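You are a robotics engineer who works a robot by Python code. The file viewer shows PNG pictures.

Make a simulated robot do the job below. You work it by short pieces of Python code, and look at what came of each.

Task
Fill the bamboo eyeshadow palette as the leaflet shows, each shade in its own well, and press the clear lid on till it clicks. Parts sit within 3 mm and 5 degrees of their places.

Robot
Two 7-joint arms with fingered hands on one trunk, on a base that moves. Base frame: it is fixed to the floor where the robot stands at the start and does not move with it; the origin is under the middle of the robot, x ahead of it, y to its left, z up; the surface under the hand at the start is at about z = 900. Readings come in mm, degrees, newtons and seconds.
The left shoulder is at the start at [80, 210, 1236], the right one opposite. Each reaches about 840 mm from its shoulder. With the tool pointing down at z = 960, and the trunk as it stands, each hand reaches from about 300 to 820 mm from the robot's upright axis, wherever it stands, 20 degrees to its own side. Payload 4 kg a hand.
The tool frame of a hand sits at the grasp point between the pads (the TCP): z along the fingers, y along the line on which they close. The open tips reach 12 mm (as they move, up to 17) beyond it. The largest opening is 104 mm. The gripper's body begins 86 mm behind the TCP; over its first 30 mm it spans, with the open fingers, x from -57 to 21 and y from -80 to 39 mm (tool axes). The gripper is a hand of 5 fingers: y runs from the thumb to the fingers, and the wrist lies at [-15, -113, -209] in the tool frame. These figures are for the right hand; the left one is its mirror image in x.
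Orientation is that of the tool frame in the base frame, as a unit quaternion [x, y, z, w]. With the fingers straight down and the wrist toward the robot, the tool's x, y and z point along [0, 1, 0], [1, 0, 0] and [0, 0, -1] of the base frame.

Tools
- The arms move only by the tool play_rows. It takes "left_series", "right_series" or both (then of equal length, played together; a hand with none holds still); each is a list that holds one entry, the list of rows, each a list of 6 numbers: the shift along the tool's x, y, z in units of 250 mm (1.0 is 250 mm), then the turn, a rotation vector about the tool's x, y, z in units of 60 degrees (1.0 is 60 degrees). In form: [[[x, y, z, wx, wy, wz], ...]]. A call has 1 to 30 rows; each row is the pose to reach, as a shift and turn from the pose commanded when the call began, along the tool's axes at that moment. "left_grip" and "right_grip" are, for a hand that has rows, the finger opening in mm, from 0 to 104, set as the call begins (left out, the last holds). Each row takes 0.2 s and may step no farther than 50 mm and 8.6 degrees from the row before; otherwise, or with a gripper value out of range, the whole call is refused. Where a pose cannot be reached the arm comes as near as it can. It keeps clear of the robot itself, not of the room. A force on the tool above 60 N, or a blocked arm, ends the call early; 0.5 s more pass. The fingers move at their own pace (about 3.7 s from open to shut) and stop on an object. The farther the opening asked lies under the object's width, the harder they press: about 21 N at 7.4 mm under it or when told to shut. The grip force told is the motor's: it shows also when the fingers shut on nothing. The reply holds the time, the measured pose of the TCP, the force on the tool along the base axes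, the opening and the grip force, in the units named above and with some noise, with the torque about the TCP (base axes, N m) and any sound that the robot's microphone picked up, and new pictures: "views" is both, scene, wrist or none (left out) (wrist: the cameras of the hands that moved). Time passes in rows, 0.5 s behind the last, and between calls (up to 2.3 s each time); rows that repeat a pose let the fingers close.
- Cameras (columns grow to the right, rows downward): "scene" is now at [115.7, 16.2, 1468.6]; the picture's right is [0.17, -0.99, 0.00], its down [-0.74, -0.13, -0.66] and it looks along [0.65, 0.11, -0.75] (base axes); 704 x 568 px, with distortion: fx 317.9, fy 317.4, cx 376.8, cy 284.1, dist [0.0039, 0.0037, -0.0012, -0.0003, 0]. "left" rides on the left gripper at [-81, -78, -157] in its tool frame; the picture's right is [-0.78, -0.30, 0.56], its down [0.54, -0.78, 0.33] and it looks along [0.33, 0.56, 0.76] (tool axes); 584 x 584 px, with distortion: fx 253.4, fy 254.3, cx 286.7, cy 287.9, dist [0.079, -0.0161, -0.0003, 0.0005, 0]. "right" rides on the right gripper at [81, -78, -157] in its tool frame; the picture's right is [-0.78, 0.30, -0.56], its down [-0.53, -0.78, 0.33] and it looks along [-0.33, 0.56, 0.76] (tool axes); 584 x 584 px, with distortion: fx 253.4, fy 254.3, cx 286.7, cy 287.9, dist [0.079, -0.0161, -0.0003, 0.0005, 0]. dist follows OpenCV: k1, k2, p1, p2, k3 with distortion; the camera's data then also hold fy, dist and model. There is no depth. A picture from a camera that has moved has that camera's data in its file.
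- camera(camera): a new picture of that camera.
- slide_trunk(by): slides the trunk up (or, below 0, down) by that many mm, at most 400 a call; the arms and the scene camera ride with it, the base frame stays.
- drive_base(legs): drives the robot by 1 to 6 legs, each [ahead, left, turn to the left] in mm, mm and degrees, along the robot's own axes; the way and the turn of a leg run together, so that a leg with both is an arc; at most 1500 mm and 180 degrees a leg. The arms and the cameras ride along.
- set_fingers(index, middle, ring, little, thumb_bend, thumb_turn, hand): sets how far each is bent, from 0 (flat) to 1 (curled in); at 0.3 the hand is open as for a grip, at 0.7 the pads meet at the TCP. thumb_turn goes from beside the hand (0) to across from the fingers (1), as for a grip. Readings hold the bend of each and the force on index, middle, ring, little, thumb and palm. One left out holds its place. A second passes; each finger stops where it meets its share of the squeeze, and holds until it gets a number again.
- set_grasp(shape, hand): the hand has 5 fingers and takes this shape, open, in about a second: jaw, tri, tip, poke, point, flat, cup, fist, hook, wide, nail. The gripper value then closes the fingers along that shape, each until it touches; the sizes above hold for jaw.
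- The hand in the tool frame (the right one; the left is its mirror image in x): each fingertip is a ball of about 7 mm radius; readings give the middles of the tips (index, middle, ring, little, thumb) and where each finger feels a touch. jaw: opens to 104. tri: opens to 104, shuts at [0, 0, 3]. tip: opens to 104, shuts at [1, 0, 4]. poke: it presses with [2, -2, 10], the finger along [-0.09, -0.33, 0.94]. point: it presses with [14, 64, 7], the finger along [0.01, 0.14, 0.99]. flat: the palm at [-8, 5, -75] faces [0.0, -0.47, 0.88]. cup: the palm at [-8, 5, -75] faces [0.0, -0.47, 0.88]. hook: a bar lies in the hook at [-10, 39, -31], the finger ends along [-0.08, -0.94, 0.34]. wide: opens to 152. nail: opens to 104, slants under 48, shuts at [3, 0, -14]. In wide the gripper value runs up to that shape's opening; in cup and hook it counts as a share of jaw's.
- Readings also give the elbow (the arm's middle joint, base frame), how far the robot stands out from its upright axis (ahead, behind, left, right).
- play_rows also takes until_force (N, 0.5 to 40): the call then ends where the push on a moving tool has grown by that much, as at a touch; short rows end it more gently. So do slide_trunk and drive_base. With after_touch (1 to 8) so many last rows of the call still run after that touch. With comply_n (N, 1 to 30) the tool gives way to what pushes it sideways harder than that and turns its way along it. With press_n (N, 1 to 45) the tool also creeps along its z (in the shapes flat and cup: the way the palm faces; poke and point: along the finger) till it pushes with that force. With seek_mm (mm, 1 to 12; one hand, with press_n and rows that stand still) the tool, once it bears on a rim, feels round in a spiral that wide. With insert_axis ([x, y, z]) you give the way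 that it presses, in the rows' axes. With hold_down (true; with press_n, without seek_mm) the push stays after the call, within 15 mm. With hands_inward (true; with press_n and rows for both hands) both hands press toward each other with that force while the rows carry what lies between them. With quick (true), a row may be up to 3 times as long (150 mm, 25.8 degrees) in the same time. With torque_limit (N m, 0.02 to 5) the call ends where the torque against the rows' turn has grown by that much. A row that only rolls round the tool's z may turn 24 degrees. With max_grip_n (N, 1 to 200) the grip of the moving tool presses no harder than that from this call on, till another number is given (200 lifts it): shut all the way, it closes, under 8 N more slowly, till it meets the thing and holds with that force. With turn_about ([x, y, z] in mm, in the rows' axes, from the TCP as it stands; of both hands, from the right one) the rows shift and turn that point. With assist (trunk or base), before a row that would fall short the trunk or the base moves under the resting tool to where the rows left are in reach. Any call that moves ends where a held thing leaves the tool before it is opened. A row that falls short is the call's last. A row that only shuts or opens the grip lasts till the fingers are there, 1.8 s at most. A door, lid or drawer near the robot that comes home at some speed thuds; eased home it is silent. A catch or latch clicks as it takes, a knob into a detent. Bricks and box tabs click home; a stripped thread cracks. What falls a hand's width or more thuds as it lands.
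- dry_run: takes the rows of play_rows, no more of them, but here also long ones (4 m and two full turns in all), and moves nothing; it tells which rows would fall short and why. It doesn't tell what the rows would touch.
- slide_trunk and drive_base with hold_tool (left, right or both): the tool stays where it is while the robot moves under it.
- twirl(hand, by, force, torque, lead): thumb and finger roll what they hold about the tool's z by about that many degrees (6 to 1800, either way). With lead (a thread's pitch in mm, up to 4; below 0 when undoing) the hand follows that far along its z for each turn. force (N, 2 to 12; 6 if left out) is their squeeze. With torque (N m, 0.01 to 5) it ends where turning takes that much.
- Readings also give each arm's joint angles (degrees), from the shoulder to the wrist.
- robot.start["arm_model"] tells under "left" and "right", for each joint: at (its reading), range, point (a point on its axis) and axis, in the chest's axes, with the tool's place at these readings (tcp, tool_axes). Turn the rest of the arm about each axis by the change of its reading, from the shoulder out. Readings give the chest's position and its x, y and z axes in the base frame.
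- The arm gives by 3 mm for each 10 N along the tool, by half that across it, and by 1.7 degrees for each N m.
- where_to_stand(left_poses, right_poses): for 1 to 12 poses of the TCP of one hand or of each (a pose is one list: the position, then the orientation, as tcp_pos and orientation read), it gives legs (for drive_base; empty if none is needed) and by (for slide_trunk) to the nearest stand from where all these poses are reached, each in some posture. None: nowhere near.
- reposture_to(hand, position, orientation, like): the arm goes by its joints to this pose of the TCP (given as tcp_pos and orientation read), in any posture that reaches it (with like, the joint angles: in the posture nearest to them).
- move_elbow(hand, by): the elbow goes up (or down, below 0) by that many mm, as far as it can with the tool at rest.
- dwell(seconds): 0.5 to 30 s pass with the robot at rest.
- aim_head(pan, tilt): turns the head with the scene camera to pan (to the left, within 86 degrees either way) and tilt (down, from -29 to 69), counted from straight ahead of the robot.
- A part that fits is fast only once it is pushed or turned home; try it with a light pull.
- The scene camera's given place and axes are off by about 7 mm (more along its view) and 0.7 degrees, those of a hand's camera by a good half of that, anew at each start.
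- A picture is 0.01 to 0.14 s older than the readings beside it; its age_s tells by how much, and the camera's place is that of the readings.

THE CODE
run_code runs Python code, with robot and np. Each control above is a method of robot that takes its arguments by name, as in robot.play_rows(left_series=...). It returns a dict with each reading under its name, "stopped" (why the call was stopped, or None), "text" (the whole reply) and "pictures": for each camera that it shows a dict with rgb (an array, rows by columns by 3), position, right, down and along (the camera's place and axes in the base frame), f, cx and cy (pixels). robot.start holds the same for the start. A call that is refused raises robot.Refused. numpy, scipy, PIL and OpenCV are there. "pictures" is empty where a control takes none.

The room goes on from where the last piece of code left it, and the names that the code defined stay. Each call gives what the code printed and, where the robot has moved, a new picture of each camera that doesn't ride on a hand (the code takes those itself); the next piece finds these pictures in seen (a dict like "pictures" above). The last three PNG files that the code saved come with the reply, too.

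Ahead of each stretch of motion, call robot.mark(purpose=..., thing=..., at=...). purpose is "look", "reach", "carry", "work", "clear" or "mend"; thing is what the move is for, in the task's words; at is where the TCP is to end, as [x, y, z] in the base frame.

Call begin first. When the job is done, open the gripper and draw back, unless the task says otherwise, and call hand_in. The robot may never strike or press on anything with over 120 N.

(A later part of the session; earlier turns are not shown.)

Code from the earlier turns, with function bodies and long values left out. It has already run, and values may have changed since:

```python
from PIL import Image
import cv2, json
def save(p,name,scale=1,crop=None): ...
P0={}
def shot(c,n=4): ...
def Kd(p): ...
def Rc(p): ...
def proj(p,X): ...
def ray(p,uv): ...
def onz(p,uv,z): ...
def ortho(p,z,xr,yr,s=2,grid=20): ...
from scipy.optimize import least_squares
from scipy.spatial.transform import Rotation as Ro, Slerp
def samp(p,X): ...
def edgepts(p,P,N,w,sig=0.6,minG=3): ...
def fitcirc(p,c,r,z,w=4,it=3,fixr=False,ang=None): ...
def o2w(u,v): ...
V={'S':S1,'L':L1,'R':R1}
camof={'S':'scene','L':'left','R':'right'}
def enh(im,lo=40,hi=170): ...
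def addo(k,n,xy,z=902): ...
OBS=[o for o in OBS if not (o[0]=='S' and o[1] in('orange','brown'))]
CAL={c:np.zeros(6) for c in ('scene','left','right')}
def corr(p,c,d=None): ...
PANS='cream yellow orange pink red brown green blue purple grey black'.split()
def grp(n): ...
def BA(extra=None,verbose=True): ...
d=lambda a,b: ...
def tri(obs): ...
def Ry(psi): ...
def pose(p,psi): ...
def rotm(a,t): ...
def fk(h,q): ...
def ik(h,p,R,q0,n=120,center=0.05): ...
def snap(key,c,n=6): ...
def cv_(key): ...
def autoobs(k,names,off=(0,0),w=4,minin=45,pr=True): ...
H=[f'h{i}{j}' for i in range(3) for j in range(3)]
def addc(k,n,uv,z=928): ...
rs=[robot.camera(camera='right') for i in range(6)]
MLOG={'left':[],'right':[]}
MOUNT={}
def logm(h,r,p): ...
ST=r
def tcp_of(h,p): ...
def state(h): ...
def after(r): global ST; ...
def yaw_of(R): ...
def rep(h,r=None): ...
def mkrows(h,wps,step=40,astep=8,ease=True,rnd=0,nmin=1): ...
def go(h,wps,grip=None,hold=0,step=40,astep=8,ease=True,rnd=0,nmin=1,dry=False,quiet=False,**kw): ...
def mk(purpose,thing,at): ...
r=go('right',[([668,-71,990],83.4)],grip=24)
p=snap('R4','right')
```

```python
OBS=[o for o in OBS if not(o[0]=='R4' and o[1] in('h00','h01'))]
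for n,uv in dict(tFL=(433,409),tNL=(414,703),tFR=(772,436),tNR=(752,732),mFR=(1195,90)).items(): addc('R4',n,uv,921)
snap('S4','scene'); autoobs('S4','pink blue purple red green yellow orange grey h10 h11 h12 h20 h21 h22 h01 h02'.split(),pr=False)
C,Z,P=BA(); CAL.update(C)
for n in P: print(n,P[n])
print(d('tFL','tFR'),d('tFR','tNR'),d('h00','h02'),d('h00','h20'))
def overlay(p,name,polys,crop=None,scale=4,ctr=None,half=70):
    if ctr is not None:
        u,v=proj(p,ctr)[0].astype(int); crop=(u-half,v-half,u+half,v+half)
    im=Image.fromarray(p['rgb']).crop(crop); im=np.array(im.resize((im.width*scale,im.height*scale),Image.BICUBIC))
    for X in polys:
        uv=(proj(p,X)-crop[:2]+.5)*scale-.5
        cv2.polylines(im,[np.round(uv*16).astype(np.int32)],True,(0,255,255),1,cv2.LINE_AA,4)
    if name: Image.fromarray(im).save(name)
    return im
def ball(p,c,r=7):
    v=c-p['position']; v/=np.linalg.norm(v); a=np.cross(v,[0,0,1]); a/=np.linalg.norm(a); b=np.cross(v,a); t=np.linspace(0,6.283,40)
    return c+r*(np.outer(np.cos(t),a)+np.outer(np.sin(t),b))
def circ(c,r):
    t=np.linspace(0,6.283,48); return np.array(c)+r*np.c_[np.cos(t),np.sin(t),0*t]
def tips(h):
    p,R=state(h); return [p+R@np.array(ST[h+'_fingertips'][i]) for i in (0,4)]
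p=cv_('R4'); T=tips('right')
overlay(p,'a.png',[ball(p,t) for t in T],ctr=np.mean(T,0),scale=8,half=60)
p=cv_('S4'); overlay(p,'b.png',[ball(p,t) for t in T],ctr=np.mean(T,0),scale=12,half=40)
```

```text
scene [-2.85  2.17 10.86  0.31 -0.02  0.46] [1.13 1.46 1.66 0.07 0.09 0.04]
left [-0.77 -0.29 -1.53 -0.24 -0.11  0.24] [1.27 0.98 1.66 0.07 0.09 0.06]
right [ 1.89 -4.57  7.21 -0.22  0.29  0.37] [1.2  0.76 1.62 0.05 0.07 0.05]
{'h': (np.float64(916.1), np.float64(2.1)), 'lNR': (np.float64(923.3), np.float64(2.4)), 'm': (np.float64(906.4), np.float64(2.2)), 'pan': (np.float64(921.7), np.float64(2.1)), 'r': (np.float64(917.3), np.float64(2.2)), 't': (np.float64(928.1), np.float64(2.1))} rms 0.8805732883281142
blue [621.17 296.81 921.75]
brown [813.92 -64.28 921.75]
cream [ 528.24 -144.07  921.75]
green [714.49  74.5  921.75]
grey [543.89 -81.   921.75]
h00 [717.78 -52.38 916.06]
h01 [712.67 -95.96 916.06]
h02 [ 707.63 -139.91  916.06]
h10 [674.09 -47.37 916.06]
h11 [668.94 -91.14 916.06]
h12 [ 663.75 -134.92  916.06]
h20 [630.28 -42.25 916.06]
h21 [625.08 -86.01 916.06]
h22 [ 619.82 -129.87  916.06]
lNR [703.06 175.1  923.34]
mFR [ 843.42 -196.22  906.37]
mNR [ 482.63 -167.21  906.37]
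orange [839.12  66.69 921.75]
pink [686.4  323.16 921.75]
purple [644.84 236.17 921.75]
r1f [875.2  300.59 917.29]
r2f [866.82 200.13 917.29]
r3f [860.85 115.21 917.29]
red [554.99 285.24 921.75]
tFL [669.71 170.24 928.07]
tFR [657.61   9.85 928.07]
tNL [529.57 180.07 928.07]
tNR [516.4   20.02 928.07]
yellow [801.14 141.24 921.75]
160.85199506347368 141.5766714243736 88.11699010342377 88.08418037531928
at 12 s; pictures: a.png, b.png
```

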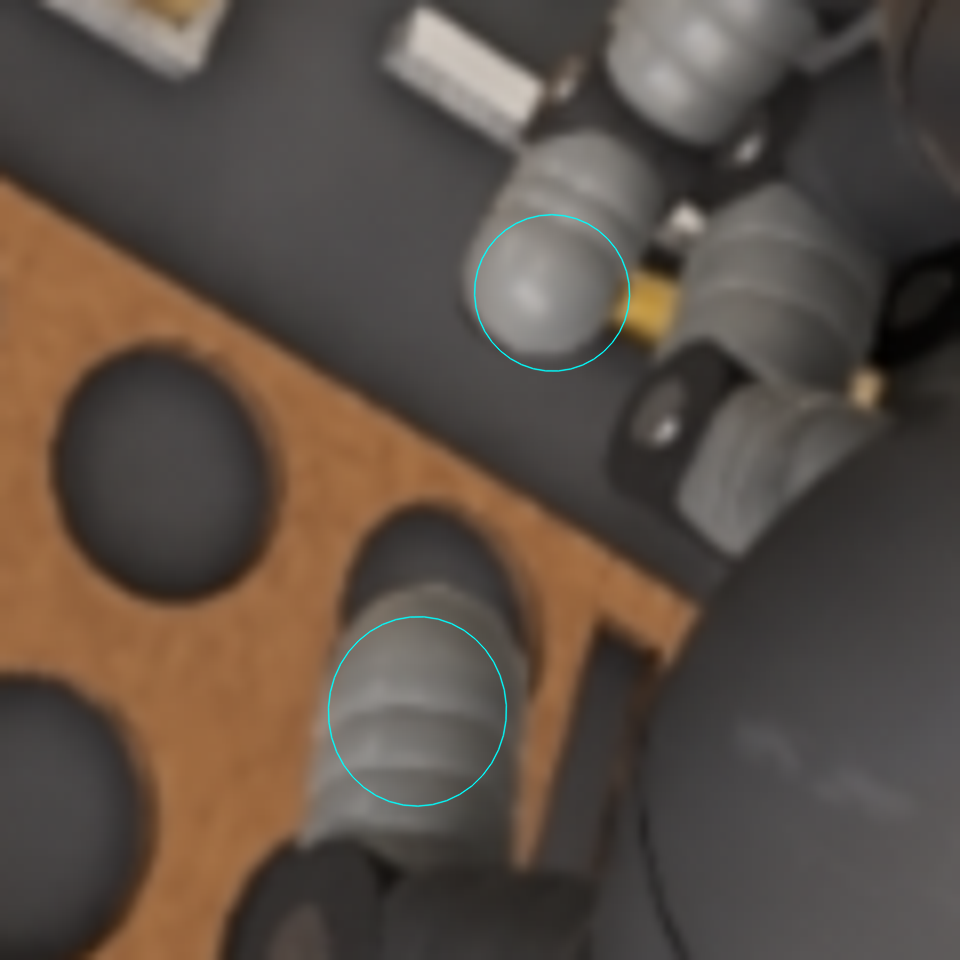

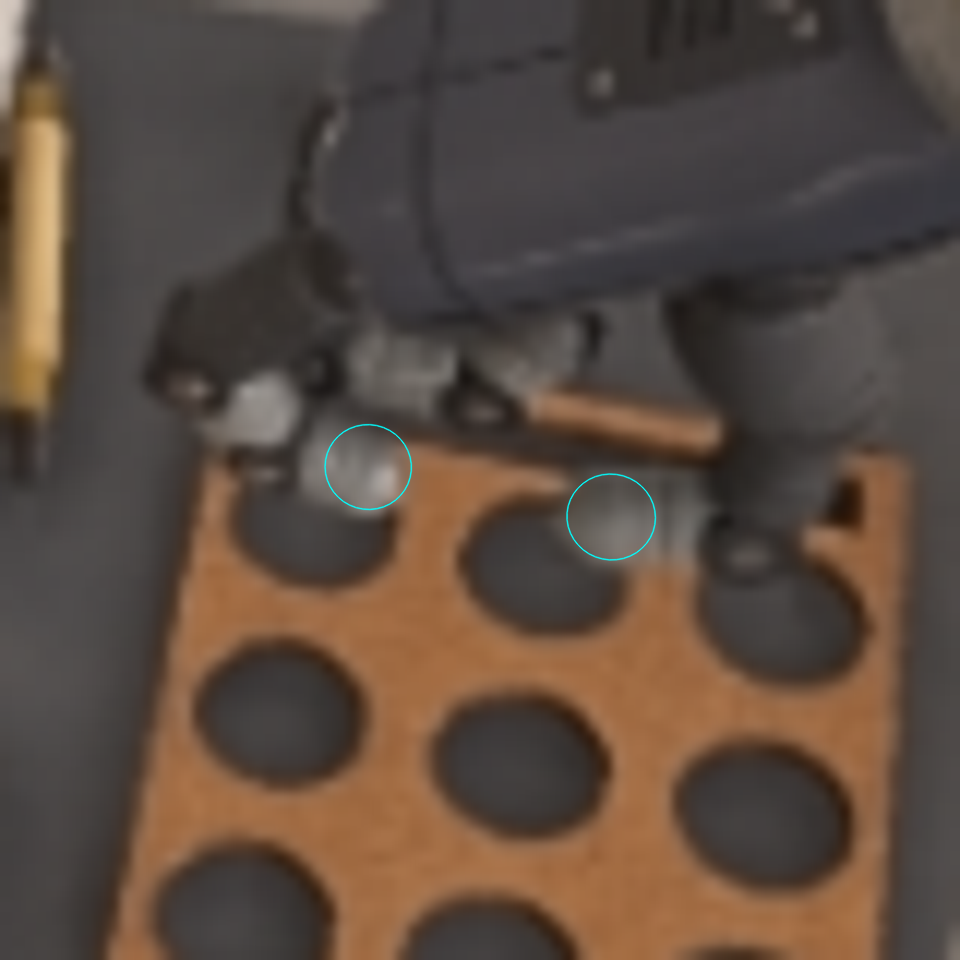

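```python
web=(P['h10']+P['h11'])/2
v=P['h10']-P['h12']; psiI=np.degrees(np.arctan2(v[1],v[0])); print(psiI)
tg=web-Ry(psiI)@np.array([2,0,0])
mk("reach","cork insert",[tg[0],tg[1],904])
r=go('right',[([tg[0],tg[1],922],psiI)],step=30)
r=go('right',[([tg[0],tg[1],896],psiI)],step=2.5,ease=False,until_force=3)
print(r['text'])
p=snap('R5','right'); save(p,'r.png',2)
```

```text
83.261553904251
right t 12.7 stop None | tcp [672.64 -69.79 920.59] yaw 83.36 tilt [-0.46 -0.24] F [-0.4, -0.6, -0.2] w 24.9 gf 0.1 ff [0.0, 0.1, 0.0, 0.0, 0.1, 0.0] tips [1.1, 19.6, -14.2] [2.0, -20.1, -15.0]
right t 15.1 stop stopped in row 10 (right hand): the force on the tool changed by as much as was asked; the commanded pose now lies on the row's line, as far along as the tool got | tcp [673.36 -70.27 904.43] yaw 83.38 tilt [0.11 0.39] F [-0.5, -0.4, 1.3] w 24.0 gf 0.0 ff [0.0, 0.1, 0.0, 0.0, 0.4, 0.1] tips [1.1, 19.6, -14.2] [2.9, -19.3, -15.7]
    right_touch [None, None, None, None, [-0.1, -41.3, -10.6]]
time: 15.1
left_tcp_pos: [573.8, 298.0, 1210.9]
left_orientation: [0.707, 0.707, -0.001, 0.0]
left_contact_force: [0.3, -0.1, 0.2]
left_moment: [0.03, -0.02, 0.01]
left_width: 103.7
left_finger_force: 0.2
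left_shape: jaw
left_bend: [0.3, 0.3, 0.3, 0.3, 0.3, 0.97]
left_finger forces: [0.0, 0.1, 0.0, 0.0, 0.1, 0.0]
left_fingertips: [[-5.5, 58.0, 2.9], [11.0, 59.4, 4.3], [27.2, 60.0, 0.4], [42.8, 56.4, -18.7], [-0.2, -59.2, 2.7]]
left_joint angles: [69.8, 72.0, -43.3, 123.0, 70.8, -109.9, 32.7]
left_elbow: [341.6, 479.2, 1200.5]
right_tcp_pos: [672.9, -70.1, 905.0]
right_orientation: [0.058, 0.998, 0.002, 0.0]
right_contact_force: [-0.5, -0.4, 1.3]
right_moment: [-0.01, -0.02, 0.0]
right_width: 24.0
right_finger_force: 0.0
right_shape: nail
right_bend: [0.71, 0.93, 0.95, 0.96, 0.5, 1.0]
right_finger forces: [0.0, 0.1, 0.0, 0.0, 0.4, 0.1]
right_fingertips: [[1.1, 19.6, -14.2], [-8.4, -4.5, -46.6], [-25.3, -6.5, -56.4], [-35.9, -7.9, -62.2], [2.9, -19.3, -15.7]]
right_touch: [-, -, -, -, [-0.1, -41.3, -10.6]]
right_joint angles: [-31.1, 34.8, 45.4, 73.3, 13.6, -100.2, -89.5]
right_elbow: [385.6, -113.9, 1052.2]
right joints allow a turn about the tool's z of: [240.0, -120.0]
trunk travel left (down, up): [-681.0, 159.0]
robot x, y, heading: [179.2, -0.5, 0.4]
stands out: [560.0, 270.0, 555.0, 297.0]
chest position: [181.3, 1.7, 1306.4]
chest axes: [[1.0, 0.0002, -0.0024], [-0.0002, 1.0, -0.0011], [0.0024, 0.0011, 1.0]]
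head pan, tilt: [7.9, 52.1]
stopped in row 10 (right hand): the force on the tool changed by as much as was asked; the commanded pose now lies on the row's line, as far along as the tool got
at 15 s; pictures: scene, r.png
```

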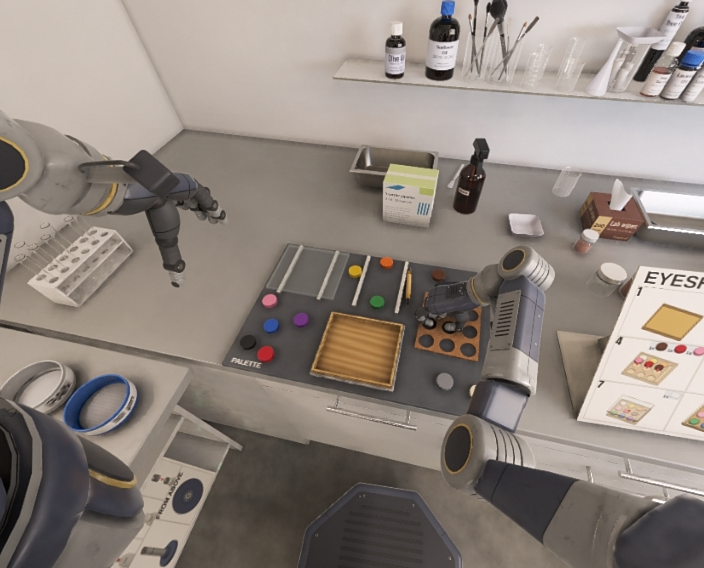

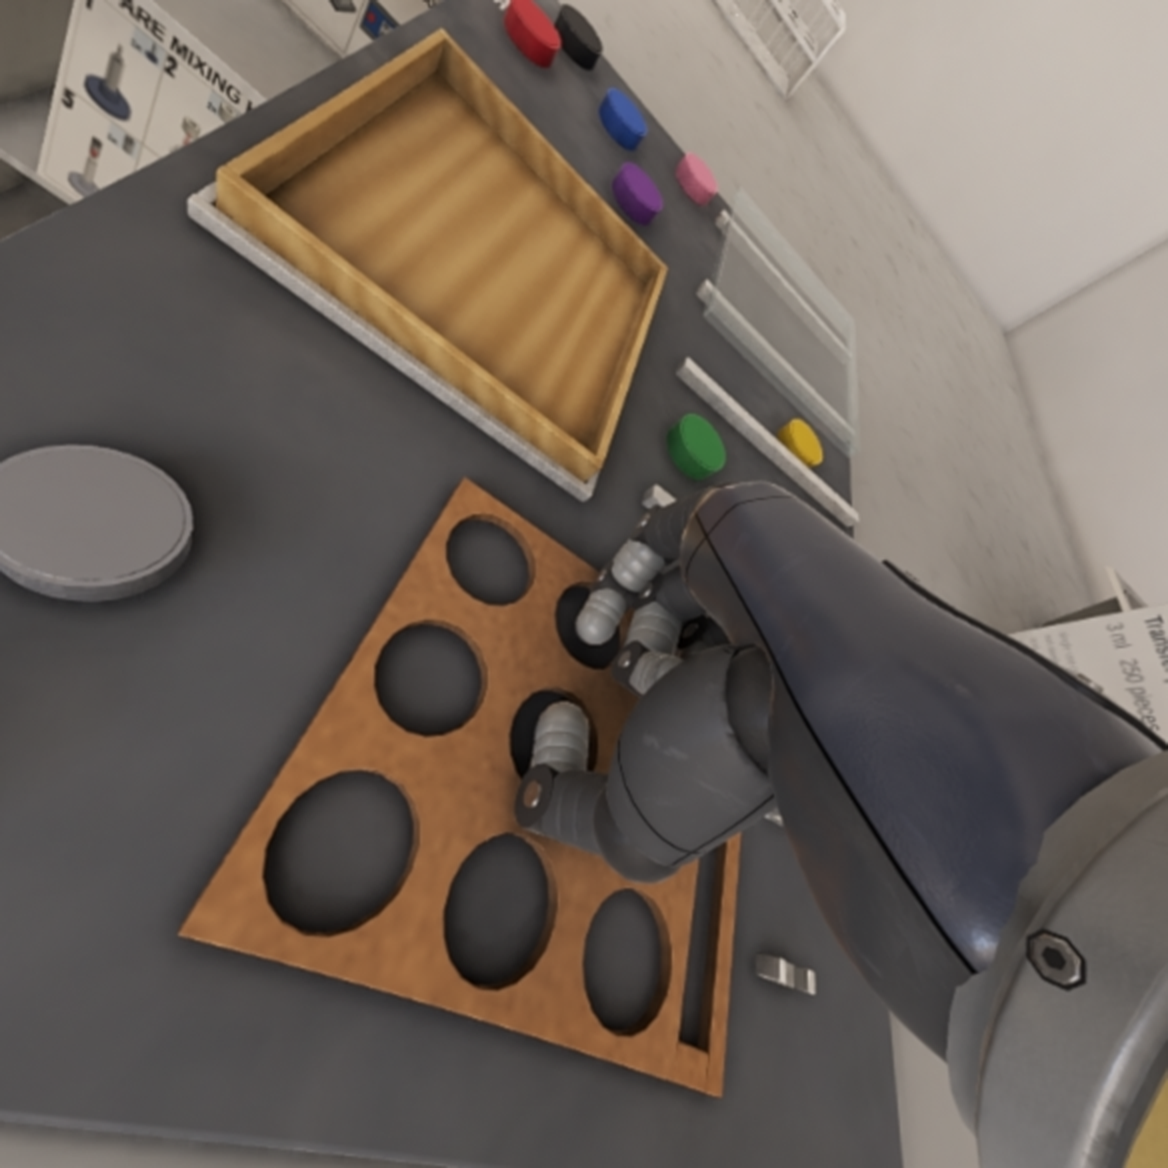

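```python
autoobs('R5','pink blue purple green h20 h21 h22 h12 h02'.split(),w=4)
def addp(k,n,uv2): OBS.append((k,n,np.array(uv2)/2-0.25))
def ex(C,Z,P): return np.array([(Z['h']-915.0)/0.4])
C,Z,P=BA(ex); CAL.update(C)
for n in P: print(n,P[n])
print(d('tFL','tFR'),d('tFR','tNR'),d('h00','h02'),d('h00','h20'))
def resid():
    for k in V:
        e=[(o[1],(proj(cv_(k),P[o[1]])[0]-o[2]).round(1).tolist()) for o in OBS if o[0]==k]
        print(k,[x for x in e if np.hypot(*x[1])>0.45])
resid()
p=cv_('R5')
save(p,'a.png',5,(85,5,345,255)); save(p,'b.png',8,(330,85,440,270))
```

```text
R5 pink [685.76 320.8 ] [-0.64 -2.36] 16.33 0.33 68 True
R5 blue [620.81 295.  ] [-0.35 -1.81] 16.45 0.26 68 True
R5 purple [644.04 234.32] [-0.8  -1.86] 16.36 0.22 71 True
R5 green [713.43  72.89] [-1.06 -1.61] 16.41 0.15 72 True
R5 h20 [629.5  -43.39] [-0.78 -1.13] 16.4 0.09 72 True
R5 h21 [623.67 -88.05] [-1.41 -2.04] 15.63 0.32 59 True
R5 h22 [ 619.06 -131.17] [-0.76 -1.3 ] 16.34 0.14 67 True
R5 h12 [ 662.95 -136.28] [-0.8  -1.36] 16.42 0.09 63 True
R5 h02 [ 706.77 -141.43] [-0.85 -1.52] 16.45 0.07 70 True
scene [-4.52  2.74 10.98  0.32  0.05  0.42] [1.15 0.94 0.64 0.07 0.09 0.04]
left [-1.46  0.71 -0.76 -0.23 -0.08  0.22] [0.84 0.82 0.72 0.07 0.08 0.06]
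right [ 3.28 -5.7   7.86 -0.36 -0.    0.4 ] [0.39 0.31 0.43 0.04 0.05 0.04]
{'h': (np.float64(914.9), np.float64(0.4)), 'lNR': (np.float64(922.6), np.float64(1.1)), 'm': (np.float64(905.8), np.float64(0.8)), 'pan': (np.float64(920.2), np.float64(0.5)), 'r': (np.float64(916.2), np.float64(0.7)), 't': (np.float64(927.4), np.float64(0.5))} rms 1.0319711303742667
blue [621.24 297.9  920.24]
brown [814.61 -63.8  920.24]
cream [ 528.02 -143.85  920.24]
green [714.88  75.43 920.24]
grey [543.62 -80.14 920.24]
h00 [718.03 -51.75 914.94]
h01 [712.91 -95.41 914.94]
h02 [ 708.12 -139.75  914.94]
h10 [674.33 -46.66 914.94]
h11 [669.22 -90.46 914.94]
h12 [ 663.96 -134.6   914.94]
h20 [630.34 -41.54 914.94]
h21 [625.2  -85.57 914.94]
h22 [ 619.86 -129.66  914.94]
lNR [703.39 176.1  922.56]
mFR [ 842.97 -195.69  905.81]
mNR [ 482.28 -166.83  905.81]
orange [839.82  67.55 920.24]
pink [686.56 324.16 920.24]
purple [644.85 237.22 920.24]
r1f [875.53 301.7  916.18]
r2f [867.34 201.28 916.18]
r3f [861.12 116.07 916.18]
red [554.89 286.4  920.24]
tFL [669.75 171.09 927.37]
tFR [657.66  10.68 927.37]
tNL [529.34 181.03 927.37]
tNR [516.13  21.3  927.37]
yellow [801.91 142.3  920.24]
160.86273149448138 141.92371867759297 88.56160289908311 88.28685649357168
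S []
L [('blue', [-0.6, 0.3]), ('purple', [-0.5, 0.4]), ('red', [-0.6, 0.3]), ('green', [-0.4, 0.3]), ('yellow', [-0.7, 0.1]), ('h02', [0.7, -0.4]), ('h12', [0.6, 0.0]), ('h20', [-0.1, 0.5]), ('tFR', [-0.7, 0.4]), ('tNR', [-0.7, 0.6]), ('tNL', [-0.6, -0.5])]
R [('brown', [0.3, -0.4]), ('cream', [0.5, 0.4]), ('h01', [0.5, -0.1]), ('h02', [0.9, -0.1]), ('h10', [0.5, 0.0]), ('h11', [0.6, -0.0]), ('h12', [0.8, 0.1]), ('h20', [0.4, 0.3]), ('h21', [0.6, 0.2]), ('h22', [0.7, 0.3]), ('tNR', [0.7, -0.1]), ('mFR', [0.9, -0.0]), ('mNR', [1.0, 0.0])]
S2 []
L2 [('pink', [0.2, -0.5]), ('orange', [0.7, -0.2]), ('brown', [1.2, -0.2]), ('tFL', [0.3, -0.5]), ('tNL', [0.1, -1.2])]
R2 [('green', [-0.7, -0.0]), ('yellow', [-0.7, 0.1]), ('orange', [-0.9, -0.0]), ('brown', [-0.6, -0.3]), ('grey', [-0.6, -0.0]), ('tFR', [-0.8, 0.5])]
S3 []
R4 [('red', [-0.7, 0.3]), ('h10', [-0.3, 0.4]), ('h20', [-0.2, 0.6]), ('h21', [-0.1, 0.5]), ('h22', [-0.4, 0.5]), ('tNL', [-0.9, -0.2]), ('tFR', [-0.1, 0.5]), ('mFR', [-2.3, -0.1])]
S4 []
R5 [('pink', [0.4, -0.5]), ('h21', [2.0, -1.2]), ('h22', [0.8, -1.2]), ('h12', [0.2, -1.7]), ('h02', [0.1, -1.7])]
at 15 s; pictures: a.png, b.png
```

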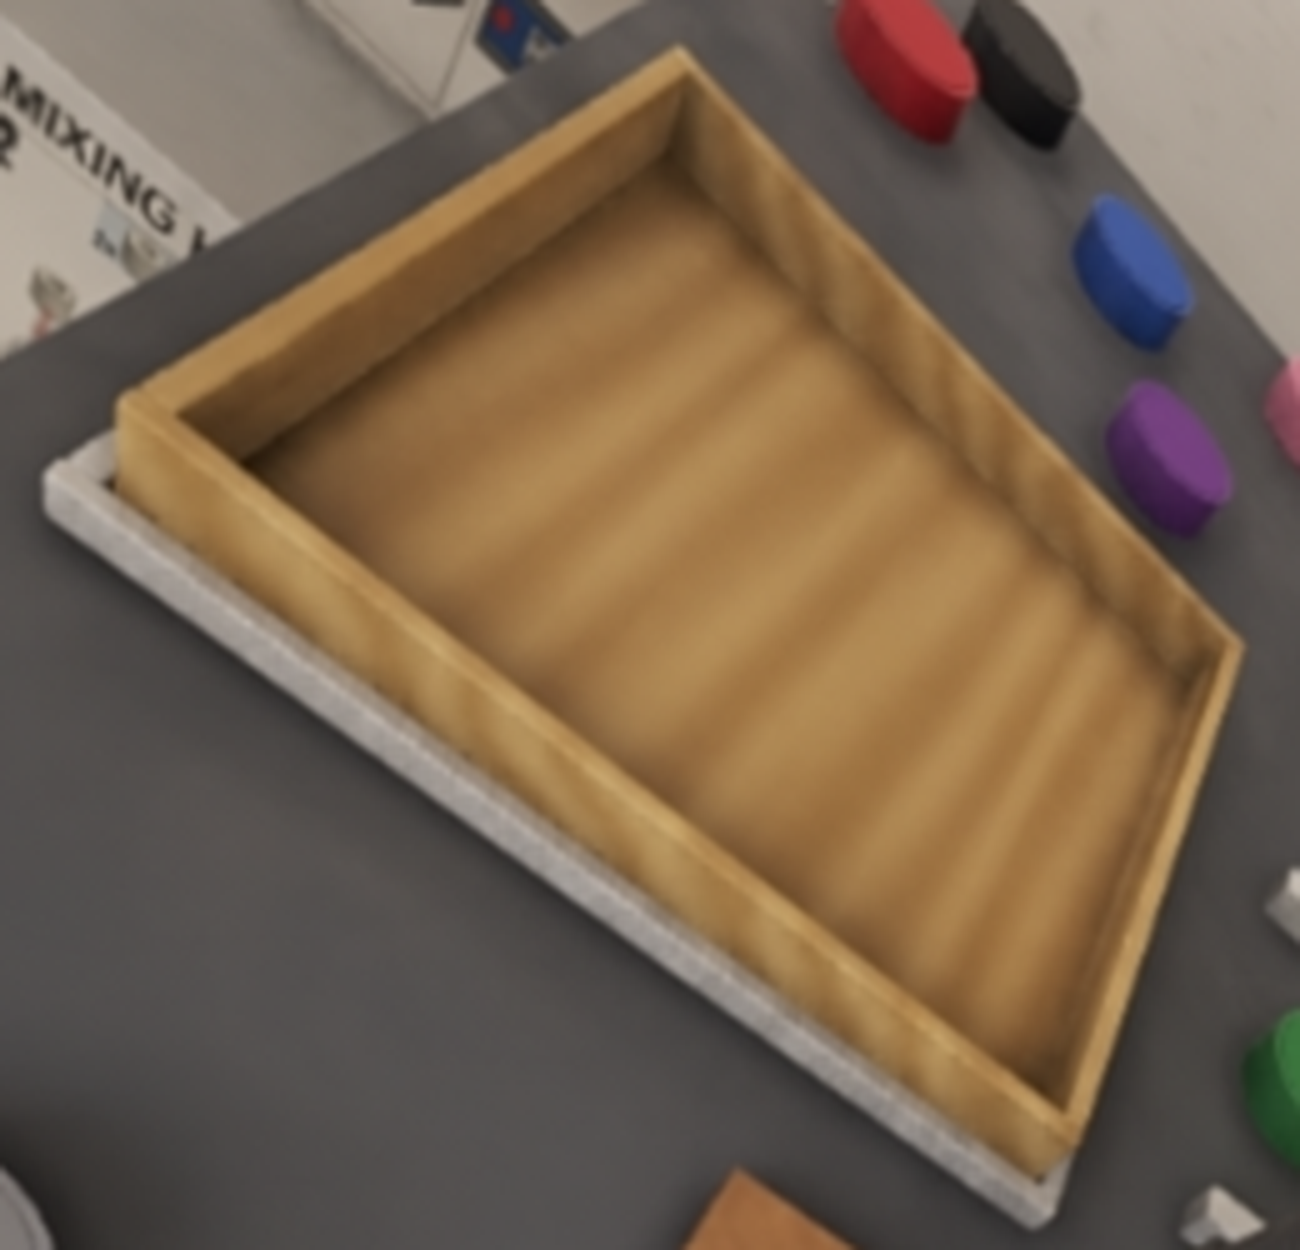

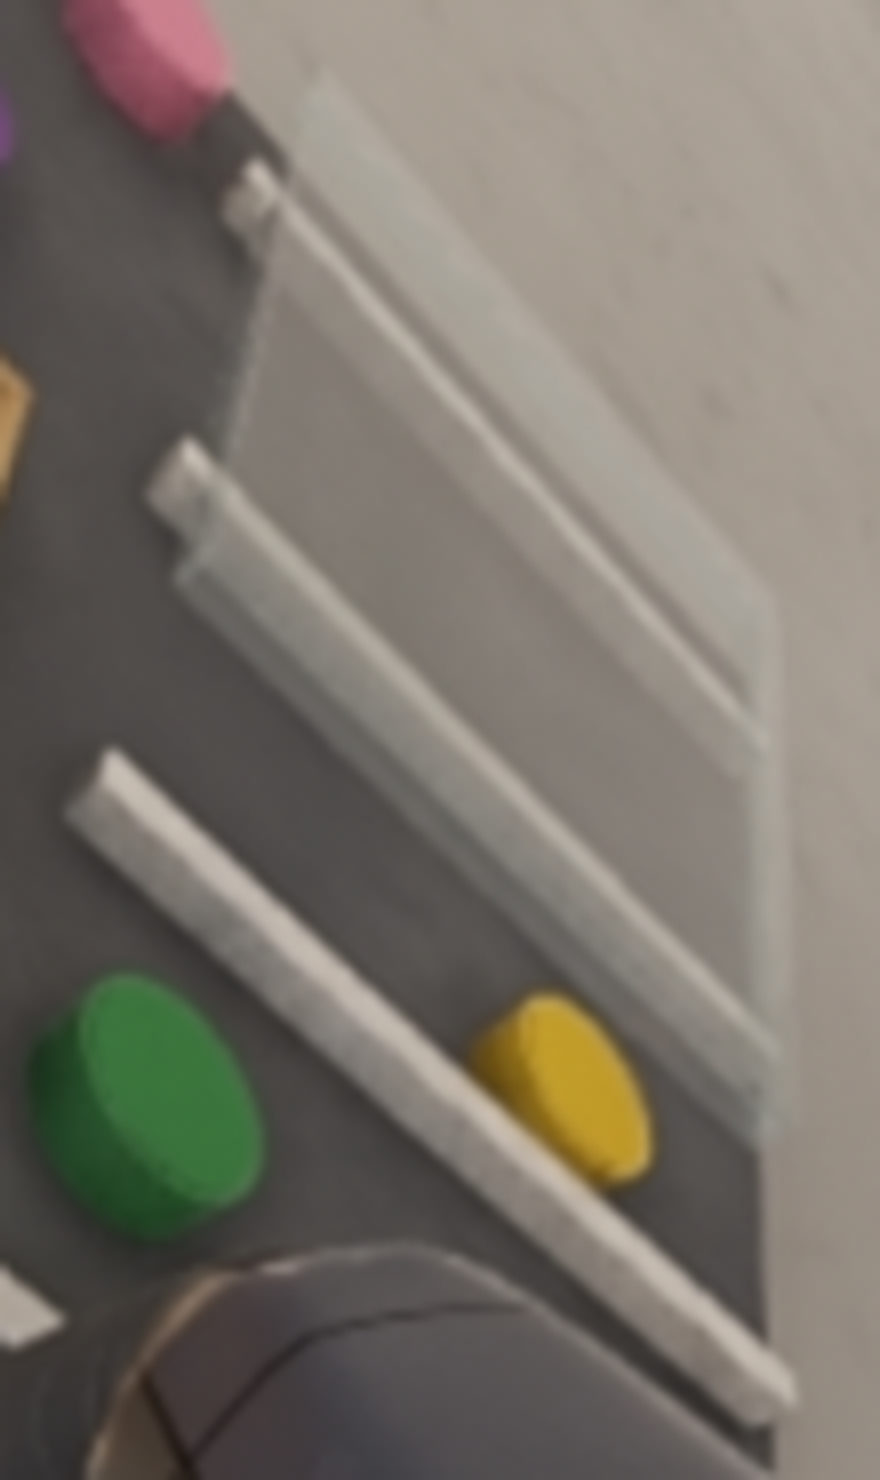

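```python
for k in ('L2',): print(V[k]['position'],V[k]['along']*100)
q=robot.camera(camera='left')['pictures']['left']; print(q['position'],q['along']*100)
for k in ('S3','S4'): print(V[k]['position'],V[k]['along']*100)
q=robot.camera(camera='scene')['pictures']['scene']; print(q['position'],q['along']*100)
for h in MLOG:
    for m in MLOG[h]: print(h,-m[1].T@m[0],np.degrees(Ro.from_matrix(MOUNT[h][1].T@m[1]).as_rotvec()))
```

```text
[ 494.2  217.1 1368. ] [ 55.56  33.24 -76.21]
[ 494.2  217.2 1368. ] [ 55.55  33.25 -76.21]
[ 290.8   13.2 1533.4] [ 60.72   8.34 -79.01]
[ 291.1   12.8 1533.7] [ 60.71   8.36 -79.02]
[ 291.3   12.7 1533.7] [ 60.7    8.36 -79.03]
left [ -82.8  -78.4 -155.8] [-0.11  0.07 -0.  ]
left [ -81.32  -79.52 -156.87] [ 0.   -0.01 -0.02]
left [ -81.12  -79.92 -156.87] [ 0.05 -0.01  0.  ]
left [ -81.12  -79.82 -156.87] [ 0.03 -0.02  0.01]
left [ -81.12  -79.82 -156.87] [ 0.03 -0.03  0.01]
left [ -81.02  -79.82 -156.87] [ 0.   -0.01 -0.  ]
right [  82.08  -78.32 -158.81] [-0.05 -0.11  0.04]
right [  81.88  -77.97 -157.89] [ 0.03 -0.03 -0.01]
right [  81.18  -79.02 -158.  ] [-0.11 -0.02 -0.  ]
right [  80.97  -76.65 -157.34] [ 0.03  0.08 -0.06]
right [  83.14  -77.81 -157.01] [-0.07 -0.    0.  ]
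right [  81.49  -78.74 -156.7 ] [0.18 0.08 0.04]
at 15 s; pictures: none, as the robot has not moved
```

```python
OBS=[o for o in OBS if not(o[0]=='R5' and o[1]=='h21')]
CAL={c:np.r_[CAL[c][:6],np.zeros(5)] for c in CAL}; VOFF={}
def corr(p,c,d=None,vo=None):
    d=CAL[c] if d is None else d
    R=Rc(p); q=dict(p); q['position']=p['position']+d[:3]@R
    R2=Ro.from_rotvec(np.radians(d[3:6])).as_matrix().T@R
    if vo is not None:
        q['position']=q['position']+vo[:3]; R2=R2@Ro.from_rotvec(np.radians(vo[3:])).as_matrix().T
    q['right'],q['down'],q['along']=R2
    q['f']=p['f']*(1+d[6]/100); q['fy']=p['fy']*(1+d[6]/100+d[10]/100); q['cx']=p['cx']+d[7]; q['cy']=p['cy']+d[8]; q['dist']=p['dist']+np.array([d[9]/100,0,0,0,0])
    return q
def BA(extra=None,verbose=True,si=1.0,sv=0.5,sr=0.03):
    names=sorted({o[1] for o in OBS}); gs=sorted({grp(n) for n in names}); cams=['scene','left','right']
    byv={}
    for o in OBS: byv.setdefault(o[0],[]).append(o)
    ks=list(byv); n0=33; n1=n0+len(gs); n2=n1+2*len(names)
    x0=np.r_[np.concatenate([CAL[c] for c in cams]),[Z.get(g,918.) for g in gs],np.concatenate([P[n][:2] if n in P else [onz(cv_(o[0]),o[2],918)[0][:2] for o in OBS if o[1]==n][0] for n in names]),np.zeros(6*len(ks))]
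    def un(x):
        C={c:x[11*i:11*i+11] for i,c in enumerate(cams)}; Z=dict(zip(gs,x[n0:n1])); xy=x[n1:n2].reshape(-1,2)
        return C,Z,{n:np.r_[xy[i],Z[grp(n)]] for i,n in enumerate(names)},dict(zip(ks,x[n2:].reshape(-1,6)))
    def f(x):
        C,Z,P,W=un(x); r=[]
        for k,os in byv.items():
            sg=np.array([0.15 if (o[1] in PANS or o[1][0] in 'hw') else 0.5 for o in os])[:,None]
            e=((proj(corr(V[k],camof[k],C[camof[k]],W[k]),[P[o[1]] for o in os])-np.array([o[2] for o in os]))/sg).ravel()
            r.append(np.sign(e)*np.sqrt(2*(np.sqrt(1+e*e)-1))); r.append(W[k]/np.array([sv]*3+[sr]*3))
        for c in cams:
            r.append(C[c][:6]/(np.array([4,4,7,.45,.45,.45])*(1 if c=='scene' else .6))); r.append(C[c][6:]/(si*np.array([.5,1.5,1.5,.5,.1])))
        if extra: r.append(extra(C,Z,P))
        return np.concatenate(r)
    s=least_squares(f,x0,max_nfev=25); C,Z_,P_,W=un(s.x)
    sd=np.sqrt(np.diag(np.linalg.pinv(s.jac.T@s.jac)))
    if verbose:
        for i,c in enumerate(cams): print(c,C[c].round(2),'\n    sd',sd[11*i:11*i+11].round(2))
        print({g:(float(round(z,1)),float(round(sd[n0+i],1))) for i,(g,z) in enumerate(Z_.items())},'cost',s.cost)
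    return C,Z_,P_,W
import time
for a in [(1e-3,1e-3,1e-4),(1,1e-3,1e-4),(1e-3,.7,.05),(1,.7,.05)]:
    t=time.time(); print(a); o=BA(ex,si=a[0],sv=a[1],sr=a[2]); print(time.time()-t)
    if a[1]>.1: print(o[3])
```

```text
(0.001, 0.001, 0.0001)
scene [-4.02  3.69 11.76  0.38  0.03  0.43  0.    0.    0.   -0.    0.  ] 
    sd [0.95 0.8  0.52 0.06 0.07 0.03 0.   0.   0.   0.   0.  ]
left [-0.79  0.92 -0.81 -0.2  -0.13  0.24  0.    0.   -0.   -0.    0.  ] 
    sd [0.74 0.71 0.69 0.07 0.08 0.04 0.   0.   0.   0.   0.  ]
right [ 3.14 -5.58  8.16 -0.37 -0.    0.43 -0.   -0.   -0.   -0.    0.  ] 
    sd [0.34 0.26 0.38 0.03 0.04 0.03 0.   0.   0.   0.   0.  ]
{'h': (914.9, 0.4), 'lNR': (922.4, 1.9), 'm': (905.8, 1.2), 'pan': (919.9, 0.4), 'r': (916.1, 1.0), 't': (927.1, 0.5)} cost 257.1809435674211
2.49611759185791
(1, 0.001, 0.0001)
scene [-2.95  3.87 11.37  0.37  0.15  0.5  -0.22  1.73  0.05  0.08  0.13] 
    sd [0.97 1.01 2.46 0.14 0.12 0.03 0.33 0.62 0.85 0.45 0.08]
left [ 2.78  0.28  1.07 -0.03 -0.21  0.29 -0.02  2.22 -1.58 -0.35  0.07] 
    sd [1.05 1.12 1.89 0.11 0.18 0.05 0.37 0.77 0.62 0.19 0.09]
right [ 2.36 -7.35 11.36 -0.51 -0.13  0.42 -1.47 -1.11 -0.49 -0.34  0.29] 
    sd [0.33 0.28 0.49 0.04 0.07 0.03 0.14 0.28 0.21 0.12 0.07]
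{'h': (915.1, 0.4), 'lNR': (922.1, 1.9), 'm': (906.4, 1.2), 'pan': (919.8, 0.5), 'r': (916.1, 1.0), 't': (927.0, 0.5)} cost 176.47536483744676
1.836087703704834
(0.001, 0.7, 0.05)
scene [-1.85  3.04 12.39  0.29 -0.03  0.24 -0.   -0.   -0.   -0.    0.  ] 
    sd [1.42 1.13 1.54 0.08 0.11 0.11 0.   0.   0.   0.   0.  ]
left [-0.13  1.98  0.34 -0.07  0.06  0.11  0.    0.   -0.   -0.    0.  ] 
    sd [1.23 1.02 1.25 0.11 0.1  0.11 0.   0.   0.   0.   0.  ]
right [ 1.9  -3.05  8.73 -0.02  0.25  0.06 -0.   -0.   -0.   -0.    0.  ] 
    sd [0.67 0.59 0.82 0.08 0.07 0.11 0.   0.   0.   0.   0.  ]
{'h': (915.1, 0.4), 'lNR': (920.4, 2.0), 'm': (908.1, 1.3), 'pan': (920.6, 0.4), 'r': (918.2, 0.9), 't': (926.3, 0.5)} cost 51.080812010310844
1.3945176601409912
{'S': array([-0.23, -0.25,  0.24,  0.01, -0.01, -0.02]), 'L': array([-0.08,  0.54,  0.3 ,  0.02, -0.01,  0.02]), 'R': array([ 0.24, -0.97,  0.4 , -0.05, -0.02,  0.  ]), 'S2': array([ 0.18,  0.04, -0.3 , -0.  , -0.  , -0.  ]), 'L2': array([-0.04, -0.44, -0.36, -0.02,  0.01, -0.02]), 'R2': array([0.06, 0.71, 0.08, 0.  , 0.01, 0.04]), 'S3': array([ 0.06,  0.14, -0.02,  0.  ,  0.01,  0.  ]), 'R4': array([-0.4 , -0.54, -0.51, -0.01,  0.04, -0.03]), 'S4': array([-0.01,  0.12, -0.07, -0.  , -0.  ,  0.02]), 'R5': array([ 0.22,  0.64,  0.02,  0.02, -0.  , -0.03])}
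(1, 0.7, 0.05)
scene [-1.86  2.55 10.88  0.4  -0.16  0.26 -0.05 -0.56 -0.83  0.04  0.01] 
    sd [1.49 1.46 2.96 0.17 0.16 0.11 0.37 0.75 0.99 0.44 0.1 ]
left [ 0.56  1.4  -0.5   0.04  0.02  0.13  0.03  0.79 -1.16  0.09  0.01] 
    sd [1.52 1.37 2.13 0.14 0.19 0.12 0.38 0.81 0.67 0.2  0.1 ]
right [ 1.58 -3.58  8.93 -0.    0.2   0.07 -0.18 -0.47 -0.46 -0.1  -0.01] 
    sd [0.77 0.7  1.08 0.11 0.13 0.11 0.3  0.54 0.36 0.14 0.09]
{'h': (915.1, 0.4), 'lNR': (920.4, 2.0), 'm': (908.3, 1.3), 'pan': (920.5, 0.4), 'r': (918.0, 1.0), 't': (926.3, 0.5)} cost 45.216702415362015
1.3785531520843506
{'S': array([-0.32, -0.23,  0.16, -0.01,  0.  , -0.01]), 'L': array([-0.02,  0.41,  0.05,  0.02, -0.01,  0.01]), 'R': array([ 0.21, -0.89,  0.26, -0.04, -0.02,  0.  ]), 'S2': array([ 0.22,  0.07, -0.39,  0.  , -0.01, -0.  ]), 'L2': array([-0.09, -0.39, -0.1 , -0.02,  0.01, -0.02]), 'R2': array([0.09, 0.66, 0.18, 0.01, 0.01, 0.03]), 'S3': array([0.1 , 0.12, 0.07, 0.  , 0.01, 0.  ]), 'R4': array([-0.41, -0.49, -0.56,  0.  ,  0.03, -0.02]), 'S4': array([-0.01,  0.1 ,  0.02,  0.  , -0.01,  0.01]), 'R5': array([ 0.23,  0.63,  0.1 , -0.01, -0.01, -0.02])}
at 15 s; pictures: none, as the robot has not moved
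```

```python
C,Z,P,W=BA(ex,verbose=False,si=1e-3,sv=.7,sr=.05); CAL.update(C); VOFF.update(W)
def cv_(key): return corr(V[key],camof[key],None,VOFF.get(key))
def still(h,n,grip=None,quiet=False,**kw):
    a={h+'_series':[[[0.]*6]*n]}
    if grip is not None: a[h+'_grip']=float(grip)
    r=robot.play_rows(**a,**kw); after(r)
    if not quiet: rep(h,r)
    return r
r=still('right',7,grip=0,max_grip_n=6,press_n=3)
p=snap('tmp','right',3); T=tips('right')
overlay(p,'a.png',[],ctr=np.mean(T,0),scale=6,half=90)
```

```text
right t 17.9 stop None | tcp [673.39 -69.93 904.73] yaw 83.26 tilt [0.06 0.43] F [1.3, 0.6, 3.7] w 5.6 gf 6.9 ff [6.4, 0.0, 0.0, 0.0, 6.3, 0.1] tips [3.9, 9.4, -12.9] [2.7, -12.5, -15.0]
    left_mean force [-0.17, -0.04, 0.0]
    right_mean force [0.73, 0.58, 3.2]
    right_touch [[0.0, 3.2, -8.5], None, None, None, [0.8, -7.9, -9.6]]
at 18 s; pictures: scene, a.png
```

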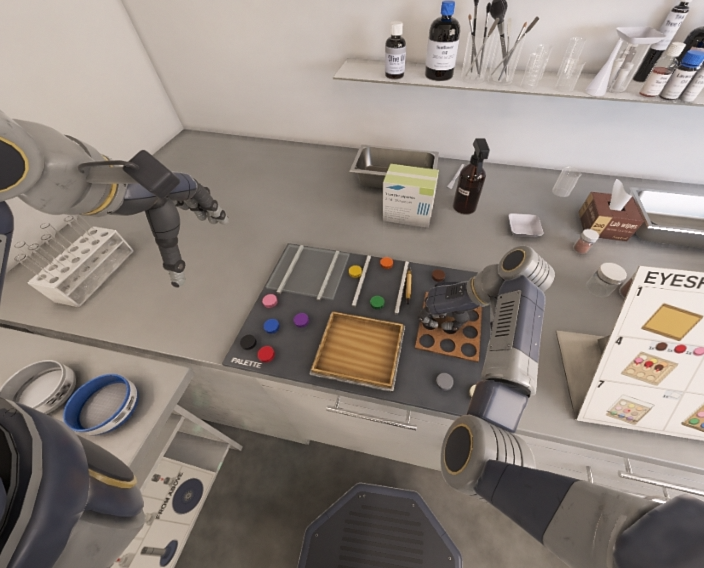

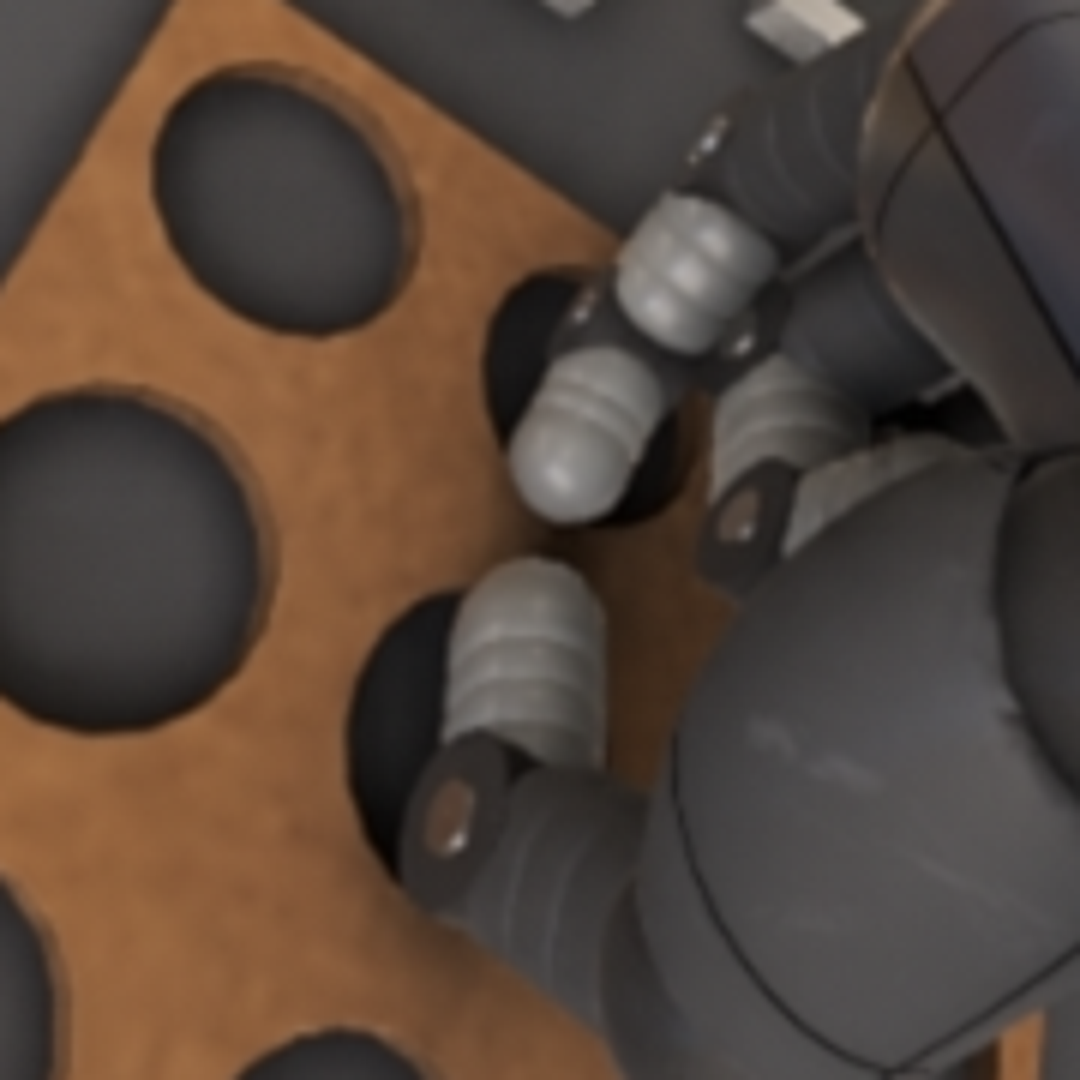

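```python
mk("carry","cork insert",[615,102,945])
p0,Ra=state('right')
r=go('right',[(p0+[0,0,36],None)],step=8)
p=snap('R6','right',4); save(p,'r.png',2)
```

```text
right t 19.4 stop None | tcp [672.52 -69.22 939.28] yaw 83.37 tilt [0.07 0.3 ] F [-0.4, 0.4, 0.0] w 4.9 gf 5.7 ff [4.9, 0.0, 0.0, 0.0, 5.1, 0.1] tips [3.8, 8.4, -13.5] [2.7, -12.5, -15.0]
    right_touch [[0.7, 2.9, -8.0], None, None, None, [0.2, -8.5, -8.2]]
at 19 s; pictures: scene, r.png
```

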